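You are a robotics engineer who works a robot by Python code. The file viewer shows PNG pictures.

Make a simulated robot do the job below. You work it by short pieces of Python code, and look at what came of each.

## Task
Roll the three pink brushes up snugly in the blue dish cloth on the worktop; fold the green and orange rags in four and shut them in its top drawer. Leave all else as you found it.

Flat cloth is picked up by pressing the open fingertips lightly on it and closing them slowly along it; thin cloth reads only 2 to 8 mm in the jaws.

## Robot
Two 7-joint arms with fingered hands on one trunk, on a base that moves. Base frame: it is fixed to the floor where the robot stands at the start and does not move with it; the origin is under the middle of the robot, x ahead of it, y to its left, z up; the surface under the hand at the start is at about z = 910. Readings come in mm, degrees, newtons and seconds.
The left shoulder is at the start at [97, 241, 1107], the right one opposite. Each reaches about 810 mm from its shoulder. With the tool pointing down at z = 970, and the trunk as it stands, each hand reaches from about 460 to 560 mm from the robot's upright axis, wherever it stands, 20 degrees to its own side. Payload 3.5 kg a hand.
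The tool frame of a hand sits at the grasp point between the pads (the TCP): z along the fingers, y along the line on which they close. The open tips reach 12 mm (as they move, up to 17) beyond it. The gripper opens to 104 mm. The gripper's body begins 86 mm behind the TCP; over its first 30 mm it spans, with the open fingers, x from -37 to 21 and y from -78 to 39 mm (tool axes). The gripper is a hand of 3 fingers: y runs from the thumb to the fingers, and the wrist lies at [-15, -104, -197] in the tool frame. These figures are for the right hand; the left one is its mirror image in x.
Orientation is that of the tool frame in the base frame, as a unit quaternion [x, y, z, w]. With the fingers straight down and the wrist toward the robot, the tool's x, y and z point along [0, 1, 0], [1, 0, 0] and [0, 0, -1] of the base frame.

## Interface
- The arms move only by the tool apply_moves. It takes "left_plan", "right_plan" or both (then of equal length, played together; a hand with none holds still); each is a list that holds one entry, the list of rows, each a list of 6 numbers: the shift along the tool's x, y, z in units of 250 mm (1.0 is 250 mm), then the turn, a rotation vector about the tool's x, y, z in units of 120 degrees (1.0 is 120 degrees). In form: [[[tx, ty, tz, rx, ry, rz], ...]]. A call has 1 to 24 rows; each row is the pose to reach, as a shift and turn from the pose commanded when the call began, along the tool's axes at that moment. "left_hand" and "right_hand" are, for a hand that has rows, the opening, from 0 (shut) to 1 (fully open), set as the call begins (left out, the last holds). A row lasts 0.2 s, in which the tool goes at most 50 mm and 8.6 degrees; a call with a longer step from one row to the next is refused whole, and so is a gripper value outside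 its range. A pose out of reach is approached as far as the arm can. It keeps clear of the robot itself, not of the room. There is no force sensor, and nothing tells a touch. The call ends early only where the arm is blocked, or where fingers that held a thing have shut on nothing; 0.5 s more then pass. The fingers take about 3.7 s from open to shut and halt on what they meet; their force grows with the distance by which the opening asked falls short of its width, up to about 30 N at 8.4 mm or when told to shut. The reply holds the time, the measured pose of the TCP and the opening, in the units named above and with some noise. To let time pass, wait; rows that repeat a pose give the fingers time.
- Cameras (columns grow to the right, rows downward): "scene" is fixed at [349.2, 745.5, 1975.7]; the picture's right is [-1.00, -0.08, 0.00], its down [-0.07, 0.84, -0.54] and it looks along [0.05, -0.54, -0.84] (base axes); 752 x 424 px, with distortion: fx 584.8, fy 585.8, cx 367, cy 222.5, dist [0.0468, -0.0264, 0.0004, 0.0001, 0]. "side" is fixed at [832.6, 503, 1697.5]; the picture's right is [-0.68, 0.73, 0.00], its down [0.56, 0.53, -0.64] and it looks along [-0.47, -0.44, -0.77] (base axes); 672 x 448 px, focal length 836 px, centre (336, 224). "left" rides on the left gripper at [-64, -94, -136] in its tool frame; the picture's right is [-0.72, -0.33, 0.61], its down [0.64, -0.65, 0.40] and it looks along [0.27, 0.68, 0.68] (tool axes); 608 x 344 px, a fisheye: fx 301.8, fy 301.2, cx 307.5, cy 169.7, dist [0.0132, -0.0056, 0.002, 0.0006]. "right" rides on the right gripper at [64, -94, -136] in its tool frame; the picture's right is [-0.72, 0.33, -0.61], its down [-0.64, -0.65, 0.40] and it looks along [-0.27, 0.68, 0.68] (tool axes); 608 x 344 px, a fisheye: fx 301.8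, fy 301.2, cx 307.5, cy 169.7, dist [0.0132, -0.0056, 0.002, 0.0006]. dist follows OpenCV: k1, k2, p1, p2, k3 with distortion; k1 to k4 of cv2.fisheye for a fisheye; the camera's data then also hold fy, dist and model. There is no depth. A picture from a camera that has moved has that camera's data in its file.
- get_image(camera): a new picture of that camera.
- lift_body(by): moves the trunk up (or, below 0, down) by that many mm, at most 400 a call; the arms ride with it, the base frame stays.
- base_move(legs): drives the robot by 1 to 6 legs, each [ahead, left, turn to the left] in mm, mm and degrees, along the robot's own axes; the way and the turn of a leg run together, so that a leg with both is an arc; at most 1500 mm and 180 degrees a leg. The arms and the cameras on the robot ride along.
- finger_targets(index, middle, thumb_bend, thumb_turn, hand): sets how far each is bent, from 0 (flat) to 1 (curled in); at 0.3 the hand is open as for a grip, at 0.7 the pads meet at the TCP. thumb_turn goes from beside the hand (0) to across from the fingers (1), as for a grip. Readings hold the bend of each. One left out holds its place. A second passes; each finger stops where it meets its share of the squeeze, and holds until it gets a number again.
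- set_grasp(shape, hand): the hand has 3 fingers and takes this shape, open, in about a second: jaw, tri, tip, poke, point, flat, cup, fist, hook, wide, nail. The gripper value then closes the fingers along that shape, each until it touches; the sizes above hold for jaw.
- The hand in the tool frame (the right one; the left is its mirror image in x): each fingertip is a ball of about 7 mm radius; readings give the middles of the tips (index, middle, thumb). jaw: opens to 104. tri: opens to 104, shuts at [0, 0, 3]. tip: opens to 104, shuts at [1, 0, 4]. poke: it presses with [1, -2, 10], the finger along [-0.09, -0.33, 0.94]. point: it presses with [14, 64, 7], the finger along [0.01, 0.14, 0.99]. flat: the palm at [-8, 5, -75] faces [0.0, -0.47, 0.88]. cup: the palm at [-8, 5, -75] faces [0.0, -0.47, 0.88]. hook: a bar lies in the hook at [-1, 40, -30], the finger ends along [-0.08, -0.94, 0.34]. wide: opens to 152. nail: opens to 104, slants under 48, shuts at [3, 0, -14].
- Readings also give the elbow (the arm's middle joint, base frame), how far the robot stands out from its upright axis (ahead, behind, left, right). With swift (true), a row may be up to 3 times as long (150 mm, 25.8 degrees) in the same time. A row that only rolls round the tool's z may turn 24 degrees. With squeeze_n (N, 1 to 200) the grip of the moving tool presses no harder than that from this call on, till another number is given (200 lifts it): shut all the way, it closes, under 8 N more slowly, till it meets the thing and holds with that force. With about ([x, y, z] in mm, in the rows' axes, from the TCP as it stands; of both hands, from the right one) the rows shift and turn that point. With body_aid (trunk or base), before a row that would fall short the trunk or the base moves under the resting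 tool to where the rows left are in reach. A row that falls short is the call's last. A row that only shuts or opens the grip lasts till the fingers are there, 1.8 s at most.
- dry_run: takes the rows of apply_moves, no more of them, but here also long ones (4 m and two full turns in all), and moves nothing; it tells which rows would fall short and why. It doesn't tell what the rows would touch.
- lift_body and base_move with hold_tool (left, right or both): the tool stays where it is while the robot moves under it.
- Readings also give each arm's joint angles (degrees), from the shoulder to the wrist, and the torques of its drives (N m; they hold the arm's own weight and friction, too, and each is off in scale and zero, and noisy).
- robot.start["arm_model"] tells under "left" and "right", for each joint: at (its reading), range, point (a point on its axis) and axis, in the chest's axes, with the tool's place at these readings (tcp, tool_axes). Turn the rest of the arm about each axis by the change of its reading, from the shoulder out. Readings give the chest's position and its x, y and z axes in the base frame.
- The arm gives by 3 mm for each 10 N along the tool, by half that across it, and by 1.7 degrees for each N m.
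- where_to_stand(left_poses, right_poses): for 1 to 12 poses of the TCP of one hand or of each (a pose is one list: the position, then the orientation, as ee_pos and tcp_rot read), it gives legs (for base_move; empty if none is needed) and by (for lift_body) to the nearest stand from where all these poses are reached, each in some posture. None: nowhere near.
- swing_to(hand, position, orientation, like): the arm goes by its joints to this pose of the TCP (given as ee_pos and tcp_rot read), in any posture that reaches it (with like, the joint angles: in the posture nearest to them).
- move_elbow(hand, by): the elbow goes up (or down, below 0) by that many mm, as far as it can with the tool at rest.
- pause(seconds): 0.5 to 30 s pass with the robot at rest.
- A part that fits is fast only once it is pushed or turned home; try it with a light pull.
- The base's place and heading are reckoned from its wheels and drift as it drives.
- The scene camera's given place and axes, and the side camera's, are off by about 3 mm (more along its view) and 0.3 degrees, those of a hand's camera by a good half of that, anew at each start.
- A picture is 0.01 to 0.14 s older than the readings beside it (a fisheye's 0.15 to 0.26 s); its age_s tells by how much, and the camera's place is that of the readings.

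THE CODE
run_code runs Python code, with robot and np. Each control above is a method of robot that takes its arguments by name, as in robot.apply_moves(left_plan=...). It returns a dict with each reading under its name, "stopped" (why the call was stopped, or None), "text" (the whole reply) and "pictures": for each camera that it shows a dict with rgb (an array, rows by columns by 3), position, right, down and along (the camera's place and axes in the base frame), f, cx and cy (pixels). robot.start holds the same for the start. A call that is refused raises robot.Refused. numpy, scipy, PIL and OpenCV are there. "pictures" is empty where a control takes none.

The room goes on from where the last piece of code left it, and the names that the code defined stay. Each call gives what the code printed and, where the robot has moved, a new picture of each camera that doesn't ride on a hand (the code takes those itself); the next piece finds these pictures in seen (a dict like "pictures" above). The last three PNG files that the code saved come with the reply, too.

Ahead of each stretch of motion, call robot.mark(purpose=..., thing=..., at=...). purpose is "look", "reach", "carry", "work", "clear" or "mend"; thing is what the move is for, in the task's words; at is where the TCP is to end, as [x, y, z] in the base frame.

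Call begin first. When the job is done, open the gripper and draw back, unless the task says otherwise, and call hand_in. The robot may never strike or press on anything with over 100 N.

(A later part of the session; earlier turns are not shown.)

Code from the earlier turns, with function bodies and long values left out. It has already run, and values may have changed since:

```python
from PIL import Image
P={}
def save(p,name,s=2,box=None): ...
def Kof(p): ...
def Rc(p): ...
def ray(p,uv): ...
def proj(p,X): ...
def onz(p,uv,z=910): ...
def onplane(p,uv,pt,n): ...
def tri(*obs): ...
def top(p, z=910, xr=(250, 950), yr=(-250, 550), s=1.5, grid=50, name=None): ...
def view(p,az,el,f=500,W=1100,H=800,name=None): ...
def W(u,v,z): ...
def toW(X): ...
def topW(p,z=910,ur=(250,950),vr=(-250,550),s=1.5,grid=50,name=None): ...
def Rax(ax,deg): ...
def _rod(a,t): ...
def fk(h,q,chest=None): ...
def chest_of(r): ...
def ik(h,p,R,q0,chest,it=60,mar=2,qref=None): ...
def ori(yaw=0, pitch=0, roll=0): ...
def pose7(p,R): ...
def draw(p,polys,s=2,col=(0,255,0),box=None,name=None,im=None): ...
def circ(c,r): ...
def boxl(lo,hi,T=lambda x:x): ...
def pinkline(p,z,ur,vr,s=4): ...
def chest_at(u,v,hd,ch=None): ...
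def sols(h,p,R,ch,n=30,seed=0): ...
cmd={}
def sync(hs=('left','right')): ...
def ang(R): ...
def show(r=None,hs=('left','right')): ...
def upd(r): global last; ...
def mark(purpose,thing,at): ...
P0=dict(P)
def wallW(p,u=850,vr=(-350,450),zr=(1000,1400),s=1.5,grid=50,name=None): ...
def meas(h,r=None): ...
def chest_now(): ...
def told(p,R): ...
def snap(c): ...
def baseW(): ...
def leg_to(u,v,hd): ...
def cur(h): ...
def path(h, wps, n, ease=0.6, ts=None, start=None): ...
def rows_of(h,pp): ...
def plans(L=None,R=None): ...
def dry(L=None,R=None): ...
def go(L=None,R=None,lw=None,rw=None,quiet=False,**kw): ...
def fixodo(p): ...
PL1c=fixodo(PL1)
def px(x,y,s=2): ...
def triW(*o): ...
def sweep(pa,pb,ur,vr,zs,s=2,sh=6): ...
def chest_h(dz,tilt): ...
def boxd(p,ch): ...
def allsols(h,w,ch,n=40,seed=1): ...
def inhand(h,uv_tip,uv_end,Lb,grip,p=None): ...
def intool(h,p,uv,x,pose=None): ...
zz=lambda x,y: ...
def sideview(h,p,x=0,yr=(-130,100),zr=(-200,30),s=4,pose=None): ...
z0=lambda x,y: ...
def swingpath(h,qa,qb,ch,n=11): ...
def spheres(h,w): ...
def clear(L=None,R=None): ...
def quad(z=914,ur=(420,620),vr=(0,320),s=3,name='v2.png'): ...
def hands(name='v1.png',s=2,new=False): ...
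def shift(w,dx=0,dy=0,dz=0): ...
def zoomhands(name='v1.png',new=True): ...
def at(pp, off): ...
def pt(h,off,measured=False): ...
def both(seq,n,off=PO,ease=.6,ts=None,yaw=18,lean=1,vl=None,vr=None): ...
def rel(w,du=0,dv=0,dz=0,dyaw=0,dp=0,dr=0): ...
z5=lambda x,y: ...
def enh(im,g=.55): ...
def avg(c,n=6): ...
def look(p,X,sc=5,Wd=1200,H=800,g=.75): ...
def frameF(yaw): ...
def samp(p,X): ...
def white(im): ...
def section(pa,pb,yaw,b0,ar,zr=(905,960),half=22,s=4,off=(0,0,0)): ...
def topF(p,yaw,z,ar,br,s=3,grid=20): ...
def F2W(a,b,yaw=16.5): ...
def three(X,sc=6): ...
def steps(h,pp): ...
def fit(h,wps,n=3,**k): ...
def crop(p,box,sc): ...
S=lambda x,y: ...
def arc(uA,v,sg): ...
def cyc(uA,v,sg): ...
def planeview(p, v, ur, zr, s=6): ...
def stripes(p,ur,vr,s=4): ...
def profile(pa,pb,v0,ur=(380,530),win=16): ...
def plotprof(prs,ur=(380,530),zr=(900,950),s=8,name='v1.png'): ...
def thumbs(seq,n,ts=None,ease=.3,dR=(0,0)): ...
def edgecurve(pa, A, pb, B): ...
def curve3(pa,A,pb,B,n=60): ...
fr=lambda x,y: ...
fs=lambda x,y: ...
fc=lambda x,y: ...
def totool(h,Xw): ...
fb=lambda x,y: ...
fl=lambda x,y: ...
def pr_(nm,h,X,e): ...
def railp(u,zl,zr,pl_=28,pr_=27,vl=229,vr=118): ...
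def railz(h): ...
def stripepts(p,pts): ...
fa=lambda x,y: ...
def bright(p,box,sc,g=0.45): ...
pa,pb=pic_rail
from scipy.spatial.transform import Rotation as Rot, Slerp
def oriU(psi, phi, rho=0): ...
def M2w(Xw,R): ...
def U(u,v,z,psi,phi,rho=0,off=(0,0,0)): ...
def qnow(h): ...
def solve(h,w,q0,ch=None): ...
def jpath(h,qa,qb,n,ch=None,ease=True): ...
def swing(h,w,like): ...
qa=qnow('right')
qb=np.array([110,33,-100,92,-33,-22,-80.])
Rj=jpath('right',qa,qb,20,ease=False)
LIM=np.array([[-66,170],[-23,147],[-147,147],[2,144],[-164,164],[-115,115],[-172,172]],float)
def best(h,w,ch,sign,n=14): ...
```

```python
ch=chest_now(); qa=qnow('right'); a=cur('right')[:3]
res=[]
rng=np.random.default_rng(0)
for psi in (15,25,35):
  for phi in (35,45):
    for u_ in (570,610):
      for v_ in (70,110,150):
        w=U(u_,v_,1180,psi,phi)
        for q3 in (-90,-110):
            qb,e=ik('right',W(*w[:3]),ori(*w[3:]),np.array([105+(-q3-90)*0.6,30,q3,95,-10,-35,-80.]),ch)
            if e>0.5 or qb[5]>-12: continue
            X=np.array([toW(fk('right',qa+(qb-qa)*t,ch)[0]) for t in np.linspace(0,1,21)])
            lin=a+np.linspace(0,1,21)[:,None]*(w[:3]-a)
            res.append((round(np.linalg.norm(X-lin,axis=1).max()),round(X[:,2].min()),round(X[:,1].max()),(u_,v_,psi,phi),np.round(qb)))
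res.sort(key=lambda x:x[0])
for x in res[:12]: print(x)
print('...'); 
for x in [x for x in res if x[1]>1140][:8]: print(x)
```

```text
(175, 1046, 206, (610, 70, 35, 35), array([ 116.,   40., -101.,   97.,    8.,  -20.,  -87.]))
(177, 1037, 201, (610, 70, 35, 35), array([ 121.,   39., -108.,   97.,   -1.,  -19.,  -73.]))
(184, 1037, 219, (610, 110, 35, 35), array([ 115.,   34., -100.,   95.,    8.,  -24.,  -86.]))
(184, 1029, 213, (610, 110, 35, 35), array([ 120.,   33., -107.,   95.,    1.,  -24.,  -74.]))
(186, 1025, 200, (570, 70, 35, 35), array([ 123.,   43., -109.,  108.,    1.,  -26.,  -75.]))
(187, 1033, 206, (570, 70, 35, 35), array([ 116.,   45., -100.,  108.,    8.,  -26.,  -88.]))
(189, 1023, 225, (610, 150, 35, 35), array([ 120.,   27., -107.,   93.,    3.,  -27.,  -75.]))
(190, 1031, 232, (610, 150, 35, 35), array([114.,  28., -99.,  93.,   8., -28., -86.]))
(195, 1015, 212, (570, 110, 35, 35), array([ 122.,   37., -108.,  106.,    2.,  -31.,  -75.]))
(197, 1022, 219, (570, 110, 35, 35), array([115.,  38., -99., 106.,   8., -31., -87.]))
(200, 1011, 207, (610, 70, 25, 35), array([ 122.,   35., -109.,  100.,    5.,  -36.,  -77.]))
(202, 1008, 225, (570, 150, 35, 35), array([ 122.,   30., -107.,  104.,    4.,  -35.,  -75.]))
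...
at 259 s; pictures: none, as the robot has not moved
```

```python
res=[]
for k in range(4000):
    qb=np.array([rng.uniform(105,140),rng.uniform(18,42),0,rng.uniform(80,100),rng.uniform(-25,60),rng.uniform(-30,-12),0])
    qb[2]=-(88+(qb[0]-102)*1.5)+rng.uniform(-8,8); qb[6]=rng.uniform(-100,-45)-qb[4]
    if qb[2]<-140: continue
    X=np.array([toW(fk('right',qa+(qb-qa)*t,ch)[0]) for t in np.linspace(0,1,11)])
    lin=a+np.linspace(0,1,11)[:,None]*(X[-1]-a)
    dev=np.linalg.norm(X-lin,axis=1).max(); dip=min(a[2],X[-1,2])-X[:,2].min()
    res.append((dev,dip,X[:,2].min(),X[-1],qb))
ok=[x for x in res if x[1]<35]
ok.sort(key=lambda x:x[0])
for x in ok[:10]: print(round(x[0]),round(x[1]),round(x[2]),np.round(x[3]),np.round(x[4]))
print(len(ok))
swingpath('right',qa,ok[0][4],ch)
```

```text
106 25 1007 [ 592.    7. 1032.] [ 137.   38. -138.   99.   60.  -15. -145.]
108 14 996 [ 603.  144. 1009.] [ 121.   25. -123.   87.   58.  -12. -151.]
109 27 1013 [ 657.  -90. 1040.] [ 130.   41. -135.   86.   53.  -13. -133.]
109 29 1011 [ 617.    0. 1040.] [ 130.   39. -130.   94.   58.  -14. -135.]
110 18 995 [ 648.  -94. 1013.] [ 130.   40. -138.   87.   52.  -14. -132.]
111 32 1021 [ 640.  -18. 1053.] [ 125.   41. -124.   89.   53.  -14. -145.]
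111 21 1002 [ 647.    1. 1023.] [ 126.   34. -130.   86.   54.  -15. -145.]
112 16 990 [ 577.   97. 1006.] [ 120.   36. -119.   97.   56.  -16. -155.]
112 29 1007 [ 598.   48. 1036.] [ 126.   39. -125.   96.   50.  -14. -146.]
113 10 985 [624.  13. 995.] [ 124.   36. -126.   91.   57.  -20. -155.]
210
0.0 tcp [ 593.  135. 1180.] wrist [ 433.   -6. 1111.] cam [ 504.  -18. 1182.]
0.1 tcp [ 570.  156. 1156.] wrist [ 432.  -15. 1113.] cam [ 475.   13. 1200.]
0.2 tcp [ 552.  164. 1119.] wrist [ 431.  -24. 1114.] cam [ 441.   44. 1188.]
0.3 tcp [ 542.  156. 1078.] wrist [ 430.  -34. 1116.] cam [ 411.   60. 1149.]
0.4 tcp [ 543.  134. 1041.] wrist [ 428.  -43. 1117.] cam [ 396.   50. 1096.]
0.5 tcp [ 553.  103. 1017.] wrist [ 427.  -52. 1118.] cam [ 401.   16. 1049.]
0.6 tcp [ 568.   70. 1007.] wrist [ 425.  -61. 1119.] cam [ 424.  -33. 1023.]
0.7 tcp [ 582.   43. 1011.] wrist [ 422.  -69. 1120.] cam [ 457.  -82. 1027.]
0.8 tcp [ 592.   25. 1021.] wrist [ 420.  -78. 1121.] cam [ 489. -115. 1058.]
0.9 tcp [ 595.   14. 1030.] wrist [ 417.  -87. 1122.] cam [ 510. -123. 1104.]
1.0 tcp [ 592.    7. 1032.] wrist [ 415.  -95. 1123.] cam [ 513. -106. 1144.]
at 259 s; pictures: none, as the robot has not moved
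```

```python
def wristof(h,q): 
    f=fk(h,q,ch); return toW(f[0]+f[1]@np.array([-15 if h=='right' else 15,-104,-197.]))
from scipy.optimize import least_squares
def f_(x):
    q=np.r_[x,135,10,142]; return np.r_[wristof('right',q)-np.array([420,-25,1185]),0.3*(x[2]+125)]
x=least_squares(f_,qa[:4]).x; q1=np.r_[x,135,10,142]; print(np.round(q1))
Rj=jpath('right',qa,q1,6); print(Rj[-1],steps('right',Rj))
# prospective second step
for qb in ([130,30,-112,92,5,-22,-90],[125,34,-105,95,5,-28,-90]):
    qb=np.array(qb,float)
    X=np.array([toW(fk('right',q1+(qb-q1)*t,ch)[0]) for t in np.linspace(0,1,11)])
    lin=X[0]+np.linspace(0,1,11)[:,None]*(X[-1]-X[0])
    print(np.round(X[-1]),round(np.linalg.norm(X-lin,axis=1).max()),round(min(X[0,2],X[-1,2])-X[:,2].min()))
t=dry(None,Rj)
```

```text
[ 137.   31. -125.   95.  135.   10.  142.]
[ 571.3  138.7 1198.5   16.7  -53.3  140.7] (np.float64(7.311700532517069), np.float64(3.696900038896731))
[ 605.  124. 1241.] 129 103
[ 606.   94. 1248.] 141 108
DRY: every row is in reach
right fingertips at the last pose, as now bent (base frame): [[607.0, 35.0, 1190.0], [597.0, 48.0, 1183.0], [584.0, 38.0, 1214.0]]
at 259 s; pictures: scene, side
```

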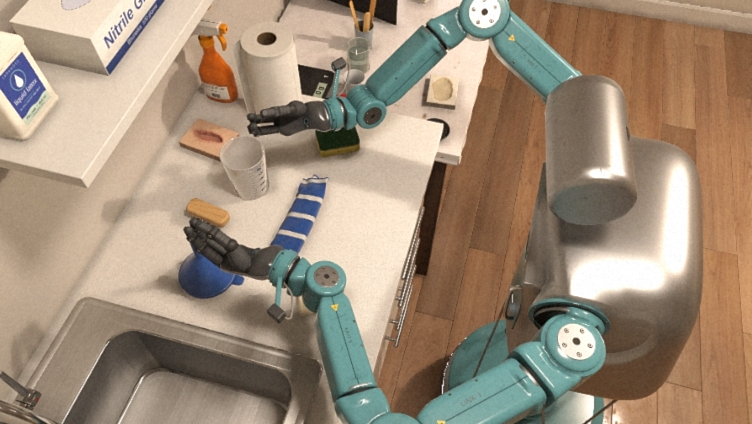

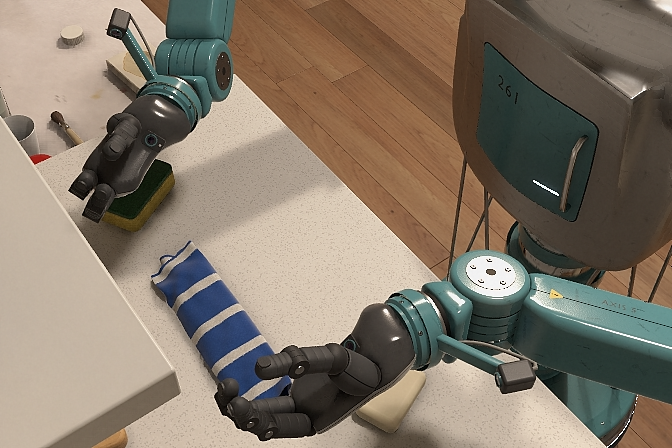

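```python
wr=U(600,62,1180,15,45); qr=solve('right',wr,[110,30,-100,100,-10,-45,-75])[0]; print(np.round(qr))
def chk(h,qa,qb):
    X=np.array([toW(fk(h,qa+(qb-qa)*t,ch)[0]) for t in np.linspace(0,1,21)])
    lin=X[0]+np.linspace(0,1,21)[:,None]*(X[-1]-X[0])
    return np.round(X[-1]),round(np.linalg.norm(X-lin,axis=1).max()),round(min(X[0,2],X[-1,2])-X[:,2].min()),round(X[:,2].min())
for qm in ([135,32,-118,100,60,-18,25],[135,32,-115,100,50,-25,20],[135,32,-112,100,40,-30,30],[138,30,-115,100,60,-30,20]):
    qm=np.array(qm,float)
    print(qm,chk('right',qa,qm),chk('right',qm,qr))
    Rj=np.r_[jpath('right',qa,qm,12),jpath('right',qm,qr,12)]; clear([cur('left')]*24,Rj)
```

```text
[ 111.   33. -100.  103.   -9.  -55.  -76.]
[ 135.   32. -118.  100.   60.  -18.   25.] (array([ 544.,  116., 1076.]), 106, 13, 1064) (array([ 600.,   62., 1180.]), 46, 5, 1071)
clear {'hands': (139, 5, (4, 11))}
[ 135.   32. -115.  100.   50.  -25.   20.] (array([ 564.,  100., 1105.]), 128, 37, 1068) (array([ 600.,   62., 1180.]), 33, 1, 1103)
clear {'hands': (134, 4, (4, 11))}
[ 135.   32. -112.  100.   40.  -30.   30.] (array([ 575.,   96., 1140.]), 142, 61, 1079) (array([ 600.,   62., 1180.]), 29, 2, 1138)
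Traceback (most recent call last):
  File "code165", line 9, in <module>
    Rj=np.r_[jpath('right',qa,qm,12),jpath('right',qm,qr,12)]; clear([cur('left')]*24,Rj)
             ~~~~~^^^^^^^^^^^^^^^^^^
  File "code156", line 5, in jpath
    f=fk(h,qa+(qb-qa)*s_,ch); out.append(M2w(toW(f[0]),f[1]))
                                         ~~~^^^^^^^^^^^^^^^^
  File "code154", line 10, in M2w
    assert np.abs(ori(*a)-R).max()<2e-3,(a,)
           ^^^^^^^^^^^^^^^^^^^^^^^^^^^^
AssertionError: (array([39.5, 31.2, 11.9]),)
at 259 s; pictures: none, as the robot has not moved
```

```python
def M2w(Xw,R):
    a=np.array(ang(R),float)
    f=lambda x:Rot.from_matrix(ori(*x).T@R).as_rotvec()
    if np.linalg.norm(f(a))>2e-4: a=least_squares(f,a+0.01).x
    assert np.linalg.norm(f(a))<3e-3,(a,)
    return np.r_[Xw,a]
qm=np.array([135,32,-118,100,58,-20,25.])
f=fk('right',qm,ch); wm=M2w(toW(f[0]),f[1]); print(wm)
mark('reach','green rag',W(820,62,1188))
swing('right',wm,qm)
show()
```

```text
[ 549.   108.4 1075.4   71.2   20.3  -37.7]
right stopped None
t 261.9 stopped: None base [-65.4, 186.4, -11.3] chest [12.9, 168.0, 1112.0] [0.9572, -0.1941, -0.2149]
  left W [ 599.9  384.9 1180.2] ypr [  -8.   -44.9 -179.9] err [0. 0. 0.] w 19.5 q [106.7, 51.9, -94.3, 108.5, -9.9, -49.9, -80.9] elb [ 214.6  625.3 1121. ]
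     tips [[-6.2, 16.9, 4.2], [11.2, 16.9, 4.6], [1.0, -16.6, 2.9]] bend [0.63, 0.63, 0.62, 1.0] tq [11.79, -1.85, 6.42, -0.14, -0.82, -0.18, -0.07]
  right W [ 549.6  108.1 1076.1] ypr [ 71.5  20.4 -37.8] err [0. 0. 0.] w 15.6 q [133.5, 32.9, -115.5, 99.9, 59.7, -21.2, 21.7] elb [ 231.8 -217.4 1235. ]
     tips [[6.1, 15.8, 3.3], [-11.4, 16.0, 4.2], [0.5, -16.6, 4.1]] bend [0.63, 0.62, 0.64, 1.0] tq [13.74, -0.11, 5.82, -1.36, -0.2, 0.54, 0.15]
at 262 s; pictures: scene, side
```

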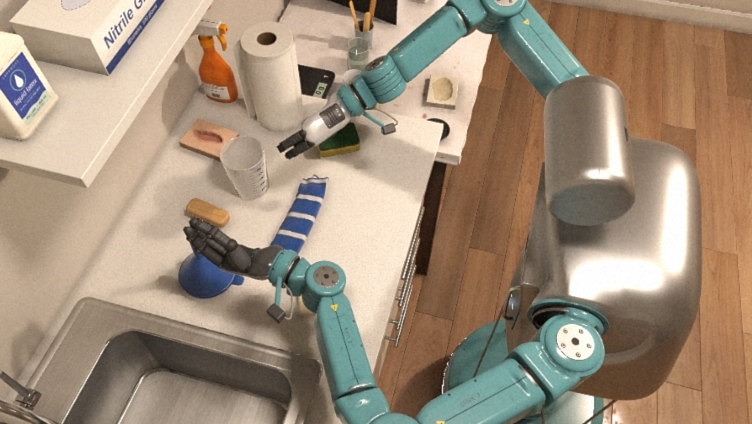

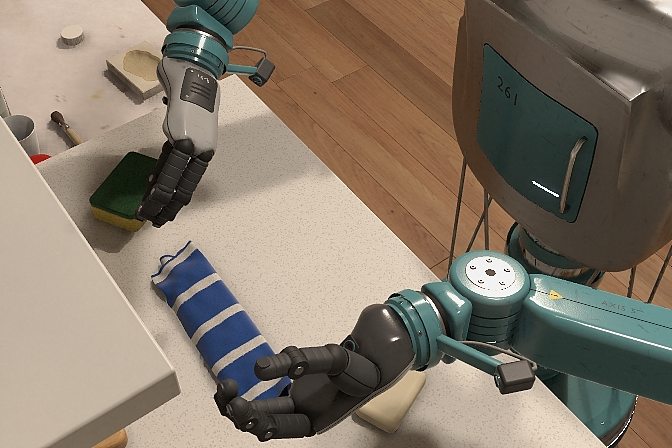

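```python
stU={'left':np.array([600,385,1180,-8,45,0.])}
def pathU(h,wps,n,off=(0,0,0),**k):
    pp=path(h,wps,n,start=stU[h],**k); return pp,np.array([U(*p_,off=off) for p_ in pp])
ch=chest_now()
tR=np.array([620,64,1172,15,45,0.]); wr=U(*tR); qr=solve('right',wr,[115,30,-105,100,-10,-45,-75])[0]
n=24
Rp=jpath('right',qnow('right'),qr,n); Rp[-1]=wr
lp,Lp=pathU('left',[(620,250,1176,-15,45,0)],n)
print(steps('right',Rp),steps('left',Lp)); clear(Lp,Rp)
```

```text
(np.float64(8.571534453776524), np.float64(7.62895746735079)) (np.float64(7.621836608970425), np.float64(0.39077167032879073))
clear {'hands': (139, 23, (9, 9))}
at 262 s; pictures: none, as the robot has not moved
```

```python
go(L=Lp,R=Rp,lw=50,rw=50)
stU['left']=lp[-1]; stU['right']=tR
b0=baseW(); print(b0)
upd(robot.base_move(legs=[leg_to(0,b0[1],b0[2])])); sync(); show(); print(baseW())
hands('h.png',new=True); l=P['left']; r=P['right']
```

```text
t 267.1 stopped: None base [-65.3, 186.4, -11.3] chest [13.5, 167.9, 1111.2] [0.9569, -0.1941, -0.216]
  left W [ 620.   250.3 1176.2] ypr [-14.9 -45.  179.8] err [0.  0.3 0.2] w 48.3 q [105.1, 32.3, -92.8, 98.4, -9.5, -52.5, -81.5] elb [ 275.5  541.2 1118. ]
     tips [[-5.9, 31.7, 4.5], [11.1, 32.1, 3.5], [0.2, -33.5, 2.8]] bend [0.51, 0.51, 0.53, 1.0] tq [13.62, -1.87, 6.53, -0.21, -0.91, -0.08, -0.04]
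  right W [ 619.6   63.9 1170.7] ypr [  14.9  -45.1 -179.9] err [-0.4 -0.1 -1.3] w 46.2 q [127.1, 24.7, -124.1, 97.4, -8.7, -55.1, -52.9] elb [ 261.5 -181.2 1211. ]
     tips [[5.9, 31.7, 3.8], [-11.5, 31.8, 4.1], [-0.1, -33.1, 4.0]] bend [0.51, 0.5, 0.52, 1.0] tq [14.64, 0.35, 5.87, -1.41, -0.66, -0.53, 0.03]
[-101.6  163.9   -0.5]
t 268.7 stopped: None base [39.6, 164.6, -11.5] chest [115.4, 149.0, 1111.4] [0.9573, -0.1931, -0.2153]
  left W [ 724.1  251.5 1176. ] ypr [-14.9 -45.  179.8] err [0. 0. 0.] w 48.3 q [105.0, 32.3, -92.9, 98.2, -9.6, -52.4, -81.4] elb [ 379.2  541.7 1118. ]
     tips [[-5.9, 31.7, 4.5], [11.1, 32.1, 3.5], [0.2, -33.5, 2.8]] bend [0.51, 0.51, 0.53, 1.0] tq [14.37, -1.42, 6.45, 0.04, -0.8, -0.17, -0.12]
  right W [ 723.4   65.1 1171.6] ypr [  15.   -45.1 -179.8] err [0. 0. 0.] w 46.2 q [127.2, 24.7, -124.1, 97.4, -8.7, -55.0, -52.8] elb [ 366.1 -179.6 1211. ]
     tips [[5.9, 31.7, 3.8], [-11.5, 31.8, 4.1], [-0.1, -33.1, 4.0]] bend [0.51, 0.5, 0.52, 1.0] tq [14.68, 0.0, 5.6, -1.62, -0.55, -0.53, -0.04]
[  5.6 162.1  -0.7]
at 269 s; pictures: scene, side, h.png
```

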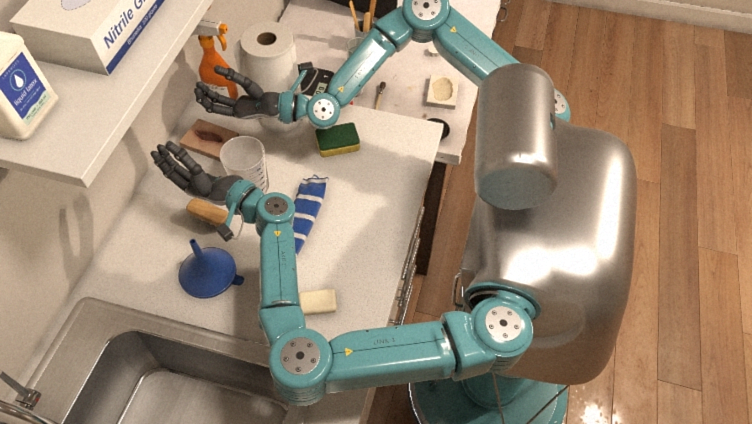

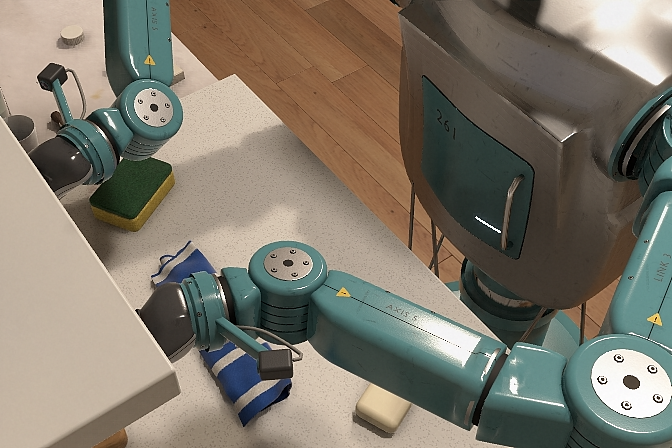

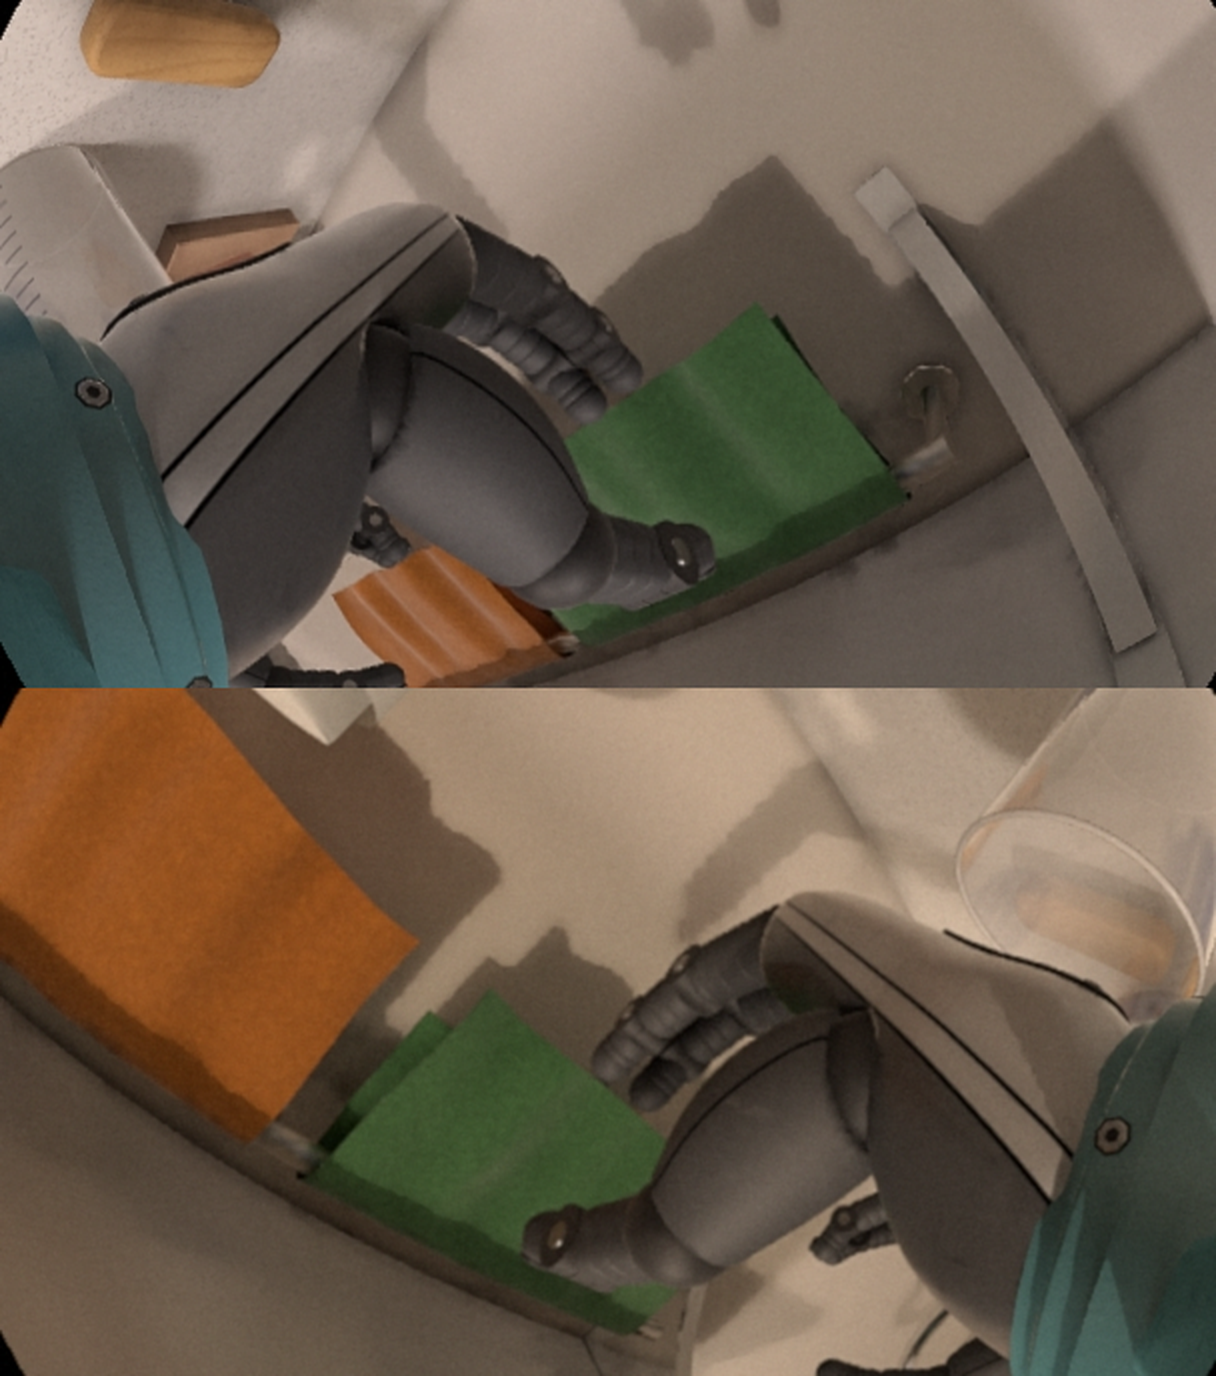

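```python
l=avg('left',4); r=avg('right',4)
print('G left bottom',triW((l,px(755,305)),(pa,px(285,161))))
print('G right bottom',triW((r,px(490,990-688)),(pb,px(941,862-688))),triW((r,px(490,990-688)),(PL1c,px(291,161))))
print('G right top',triW((l,px(577,646)),(r,px(306,1177-688))))
print('G left top',triW((l,px(908,499)),(r,px(634,1335-688))))
print('O left bottom',triW((r,px(419,941-688)),(pb,px(974,894-688))),triW((r,px(419,941-688)),(PL1c,px(321,101))))
print('O right bottom',triW((l,px(333,597)),(P0['right'],px(991,937-688))))
for uu in (820,830,840,850):
    print(uu,'GL',toW(onplane(l,px(755,305),W(uu,0,0),W(1,0,0))),'GR',toW(onplane(r,px(490,302),W(uu,0,0),W(1,0,0))),'back L',toW(onplane(l,px(778,315),W(uu,0,0),W(1,0,0))),'back R',toW(onplane(r,px(431,323),W(uu,0,0),W(1,0,0))))
ims=[Image.fromarray(np.asarray(wallW(p,825,(-60,330),(1130,1320),s=3)).astype('uint8')) for p in [l,r]]
w_,h_=ims[0].size
im=Image.new('RGB',(w_,h_*2)); im.paste(ims[0],(0,0)); im.paste(ims[1],(0,h_)); im.save('a.png')
```

```text
G left bottom (array([ 829.6,  272.4, 1176.4]), [2.9, 2.9])
G right bottom (array([ 822.3,   44.8, 1165.2]), [1.4, 1.4]) (array([ 843.9,   51.6, 1165.9]), [0.1, 0.1])
G right top (array([ 823. ,   32.8, 1282.7]), [0.8, 0.8])
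G left top (array([ 826.4,  273.1, 1287.8]), [2.0, 2.0])
O left bottom (array([ 819.8,    7.8, 1168.3]), [1.8, 1.8]) (array([ 845.9,   11.9, 1169.8]), [0.6, 0.6])
O right bottom (array([ 827.7, -210. , 1151. ]), [1.2, 1.2])
820 GL [ 820.   276.7 1172.7] GR [ 820.    43.4 1163.7] back L [ 820.   281.5 1181.9] back R [ 820.    29.8 1185.8]
830 GL [ 830.   273.4 1173.8] GR [ 830.    46.9 1164.6] back L [ 830.   278.4 1183.4] back R [ 830.    32.7 1187.6]
840 GL [ 840.   270.1 1174.9] GR [ 840.    50.4 1165.5] back L [ 840.   275.3 1184.9] back R [ 840.    35.6 1189.5]
850 GL [ 850.   266.8 1176. ] GR [ 850.    53.8 1166.4] back L [ 850.   272.2 1186.4] back R [ 850.    38.5 1191.3]
at 269 s; pictures: a.png
```

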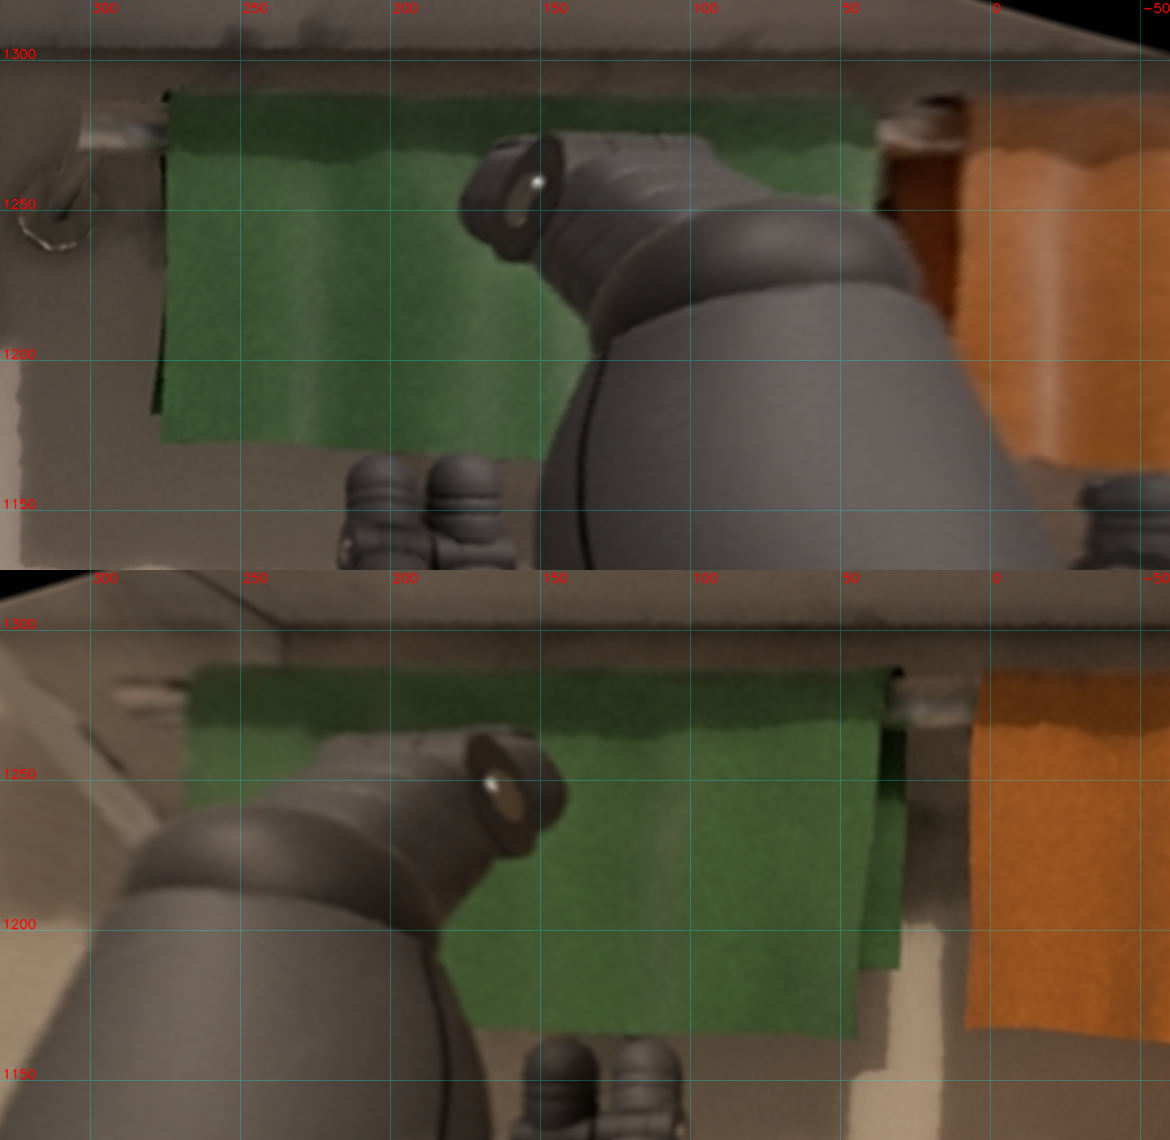

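```python
l0,r0=l,r
FUL=(2.5,32,4); FUR=(-2.7,32,4)
def getU(h,off,psi,phi,rho=0):
    p_,R_=cmd[h]; return np.r_[toW(p_+R_@np.array(off,float)),psi,phi,rho]
print(type(cmd['left']))
stU['left']=getU('left',FUL,-15,45); stU['right']=getU('right',FUR,15,45); print(stU)
n=8
lp,Lp=pathU('left',[(808,254,1160,-15,45,0)],n,off=FUL); rp,Rp=pathU('right',[(808,65,1152,15,45,0)],n,off=FUR)
clear(Lp,Rp)
go(L=Lp,R=Rp); stU['left']=lp[-1]; stU['right']=rp[-1]
l=avg('left',4); r=avg('right',4); hands('h.png',new=True)
```

```text
<class 'tuple'>
{'left': array([ 748.1,  242.6, 1156.2,  -15. ,   45. ,    0. ]), 'right': array([ 747.3,   74.3, 1151.8,   15. ,   45. ,    0. ])}
clear {'r-cup': (32, 1, 5), 'r-paper': (-9, 7, 0), 'hands': (141, 0, (9, 9))}
t 270.6 stopped: None base [40.0, 164.5, -11.5] chest [116.1, 148.7, 1111.3] [0.9572, -0.1931, -0.2157]
  left W [ 785.   263.2 1179.7] ypr [-14.9 -45.  179.8] err [ 1.   0.1 -0.1] w 48.3 q [104.3, 27.4, -91.6, 80.7, -11.4, -39.9, -79.4] elb [ 390.8  518.4 1115. ]
     tips [[-5.9, 31.7, 4.5], [11.1, 32.1, 3.5], [0.2, -33.5, 2.8]] bend [0.51, 0.51, 0.53, 1.0] tq [15.0, -2.05, 6.22, -0.08, -0.77, -0.19, -0.04]
  right W [ 785.2   55.9 1171.3] ypr [  15.1  -45.1 -179.8] err [ 1.1  0.1 -0.5] w 46.2 q [121.9, 20.6, -122.2, 79.2, -12.7, -43.2, -49.6] elb [ 381.6 -159.3 1189. ]
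     tips [[5.9, 31.7, 3.8], [-11.5, 31.8, 4.1], [-0.1, -33.1, 4.0]] bend [0.51, 0.5, 0.52, 1.0] tq [15.9, 0.2, 5.4, -1.38, -0.44, -0.57, -0.02]
at 271 s; pictures: scene, side, h.png
```

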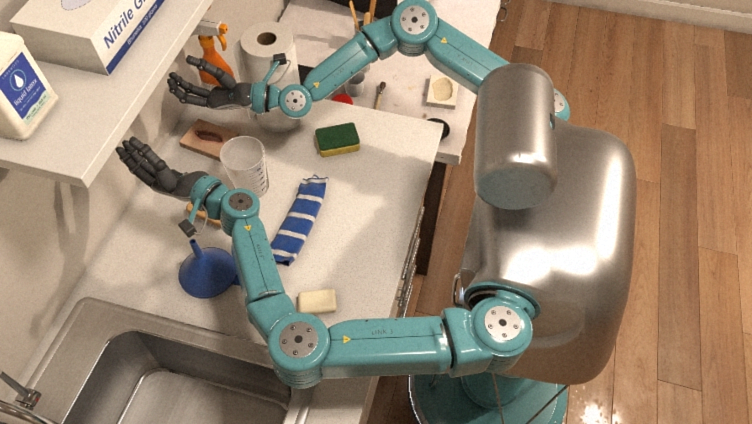

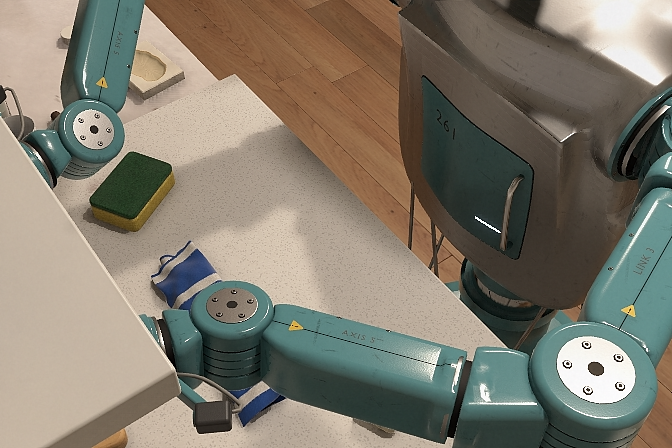

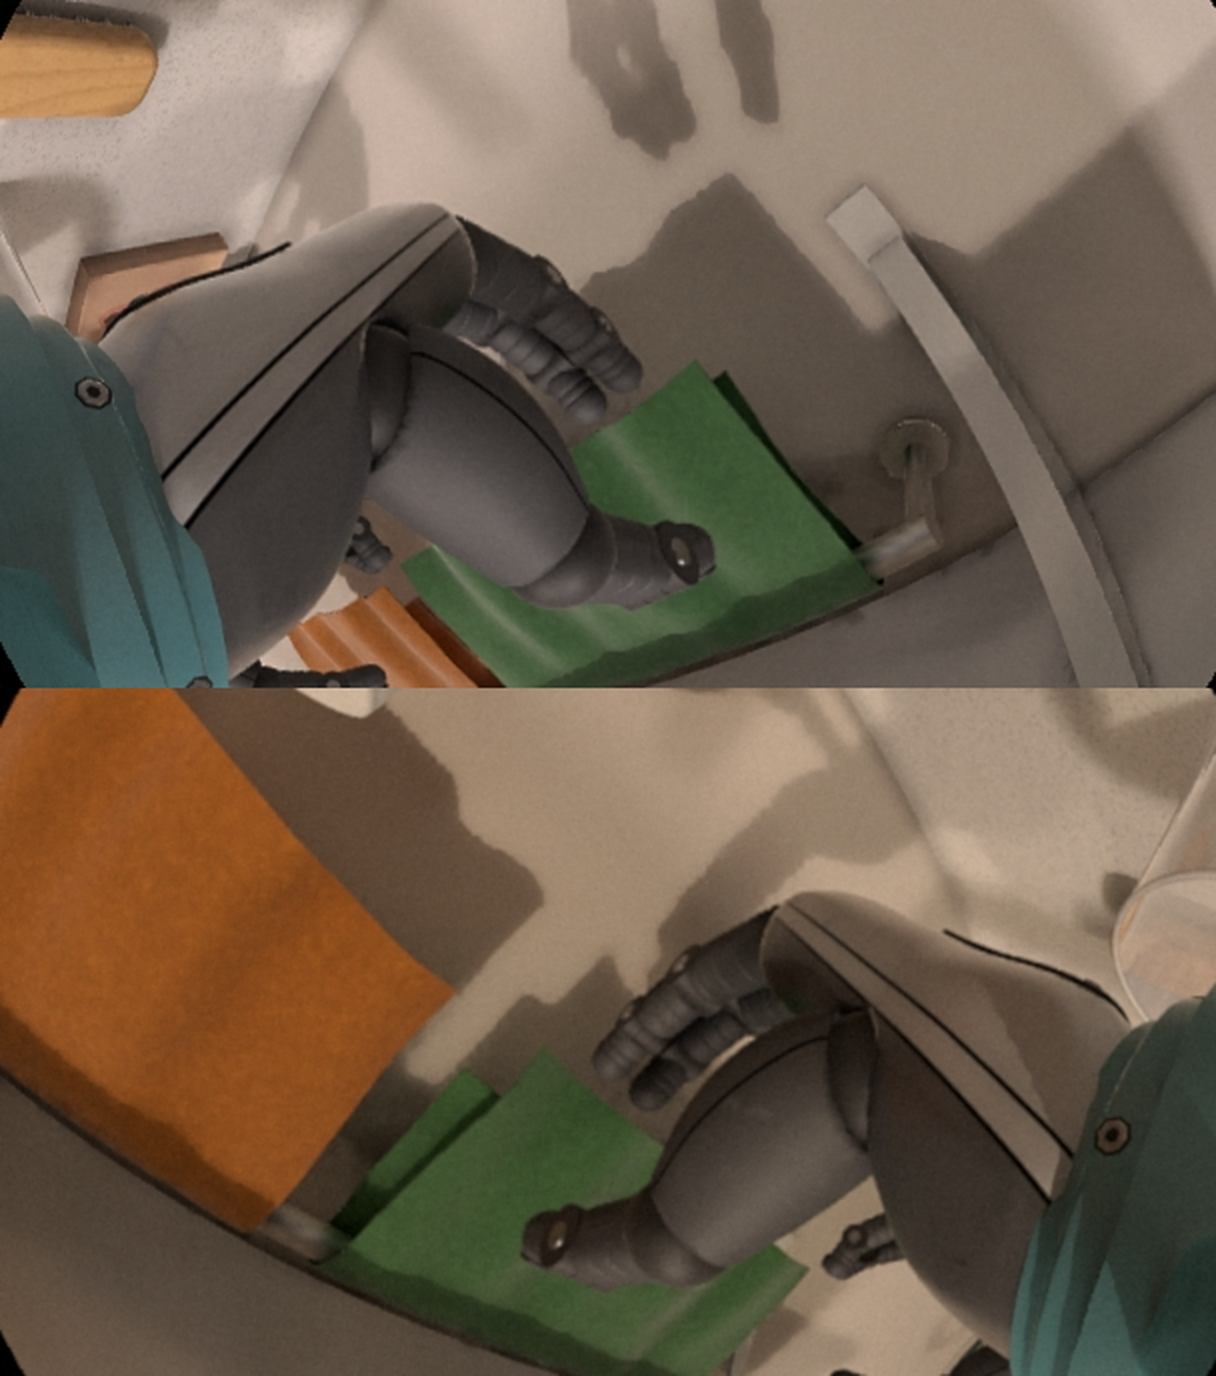

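```python
sc=avg('scene',6); s0=robot.start['pictures']['scene']
box=(185,10,345,150)
a=crop(s0,box,5); b=crop(sc,box,5)
im=Image.new('RGB',(a.width*2,a.height)); im.paste(a,(0,0)); im.paste(b,(a.width,0)); im.save('a.png')
print('right cam',toW(np.array(r['position'])))
g0=np.asarray(s0['rgb'],np.float32).mean(2); g1=np.asarray(sc['rgb'],np.float32).mean(2)
import cv2
for nm,bx in [('paper top',(240,20,292,50)),('spray',(198,20,232,55))]:
    t=g0[bx[1]:bx[3],bx[0]:bx[2]]; m=cv2.matchTemplate(g1[bx[1]-6:bx[3]+6,bx[0]-6:bx[2]+6],t,cv2.TM_CCOEFF_NORMED); print(nm,np.array(np.unravel_index(m.argmax(),m.shape))-6,m.max())
print('GL',triW((l,px(696,361)),(r,px(808,1269-688))),triW((l,px(696,361)),(l0,px(755,305))))
print('GR',triW((l,px(402,565)),(r,px(544,1047-688))),triW((r,px(544,1047-688)),(r0,px(490,302))))
print('back L',triW((l,px(727,371)),(l0,px(778,315))),'back R',triW((r,px(466,1069-688)),(r0,px(431,323))))
print('OL',triW((l,px(384,588)),(r,px(457,994-688))))
```

```text
right cam [ 644.5  -47.9 1142.1]
paper top [0 0] 0.99787307
spray [0 0] 0.986355
GL (array([ 835.1,  273.1, 1172.9]), [0.6, 0.6]) (array([ 843.9,  268.8, 1175. ]), [0.4, 0.4])
GR (array([ 831.1,   45.4, 1163.6]), [1.2, 1.2]) (array([ 844.9,   52.1, 1164.9]), [1.0, 1.0])
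back L (array([ 855.3,  270.6, 1186.9]), [0.3, 0.3]) back R (array([ 871. ,   44.7, 1194.6]), [0.6, 0.6])
OL (array([ 830.3,    8.8, 1168. ]), [1.4, 1.4])
at 271 s; pictures: a.png
```

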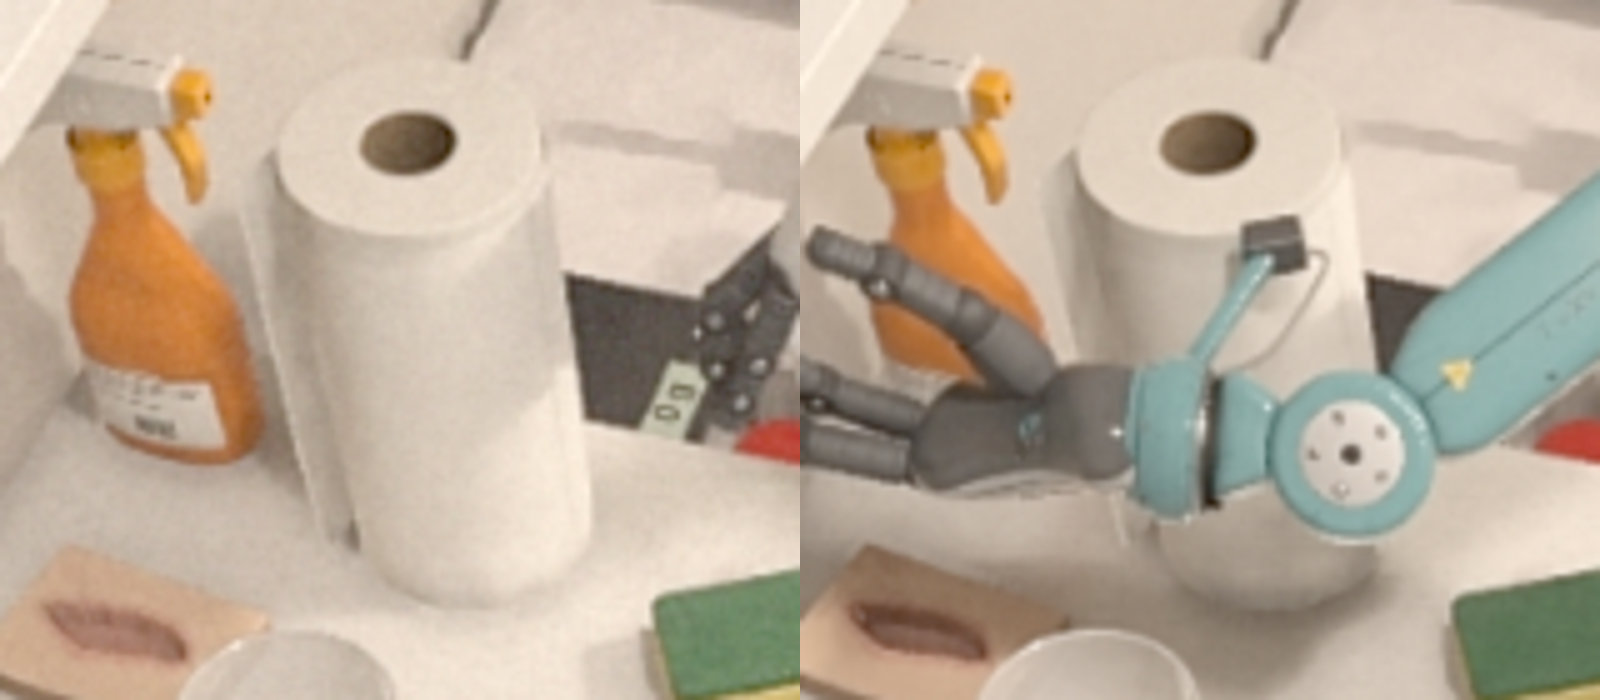

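```python
def guard(L,R,m=8,skip=0):
    o=clear(L,R)
    bad={k:v for k,v in o.items() if v[0]<m and v[1]>=skip}
    if bad: raise RuntimeError('too close %s'%bad)
n=18
lp,Lp=pathU('left',[(826,254,1160,-15,45,0),(845,254,1162,-15,45,0),(848,254,1172,-15,45,0),(840,254,1181,-15,45,0),(834,254,1191,-15,45,0)],n,off=FUL,ts=None,ease=0.4)
rp,Rp=pathU('right',[(822,65,1152,5,45,0),(843,65,1153,-1,45,0),(846,65,1164,-2,45,0),(838,65,1174,-2,45,0),(831,65,1183,-2,45,0)],n,off=FUR,ease=0.4)
cams=np.array([shift(w,64,-94,-136)[:3] for w in Rp]); print(np.round(np.hypot(cams[:,0]-678,cams[:,1]+110)))
print(steps('right',Rp))
guard(Lp[3:],Rp[3:])
mark('reach','green rag',W(*Lp[-1][:3]))
go(L=Lp,R=Rp); stU['left']=lp[-1]; stU['right']=rp[-1]
l=avg('left',4); r=avg('right',4); hands('h.png',new=True)
```

```text
[ 74.  77.  80.  84.  87.  91.  95.  99. 104. 108. 112. 114. 117. 117.
 118. 119. 120. 121.]
(np.float64(7.508424061228538), np.float64(1.777971999002782))
clear {'l-spout': (39, 5, 2), 'r-paper': (4, 0, 0), 'r-cup': (26, 8, 2), 'hands': (108, 10, (2, 2))}
Traceback (most recent call last):
  File "code172", line 10, in <module>
    guard(Lp[3:],Rp[3:])
    ~~~~~^^^^^^^^^^^^^^^
  File "code172", line 4, in guard
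    if bad: raise RuntimeError('too close %s'%bad)
            ^^^^^^^^^^^^^^^^^^^^^^^^^^^^^^^^^^^^^^
RuntimeError: too close {'r-paper': (4, 0, 0)}
at 271 s; pictures: none, as the robot has not moved
```

```python
guard(Lp[5:],Rp[5:])
mark('reach','green rag',W(*Lp[-1][:3]))
go(L=Lp,R=Rp); stU['left']=lp[-1]; stU['right']=rp[-1]
l=avg('left',4); r=avg('right',4); hands('h.png',new=True)
```

```text
clear {'l-spout': (39, 3, 2), 'r-paper': (11, 0, 0), 'r-cup': (26, 6, 2), 'hands': (108, 8, (2, 2))}
t 274.7 stopped: None base [40.0, 164.5, -11.5] chest [116.2, 148.8, 1111.1] [0.9571, -0.1931, -0.2159]
  left W [ 810.6  263.4 1210.9] ypr [-14.9 -45.  180. ] err [0.6 0.4 0.1] w 48.3 q [108.0, 23.4, -91.9, 71.0, -6.9, -33.8, -81.4] elb [ 396.7  498.2 1133. ]
     tips [[-5.9, 31.7, 4.5], [11.1, 32.1, 3.5], [0.2, -33.5, 2.8]] bend [0.51, 0.51, 0.53, 1.0] tq [15.86, -1.94, 5.94, -0.23, -0.67, -0.16, -0.07]
  right W [ 806.6   62.9 1202.7] ypr [ -2.1 -45.  179.9] err [ 1.2 -0.3 -0.1] w 46.2 q [119.3, 9.0, -114.9, 64.7, 5.9, -54.2, -69.1] elb [ 395.3  -97.7 1182. ]
     tips [[5.9, 31.7, 3.8], [-11.5, 31.8, 4.1], [-0.1, -33.1, 4.0]] bend [0.51, 0.5, 0.52, 1.0] tq [16.44, 1.26, 4.92, -1.27, -0.68, -0.37, -0.04]
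at 275 s; pictures: scene, side, h.png
```

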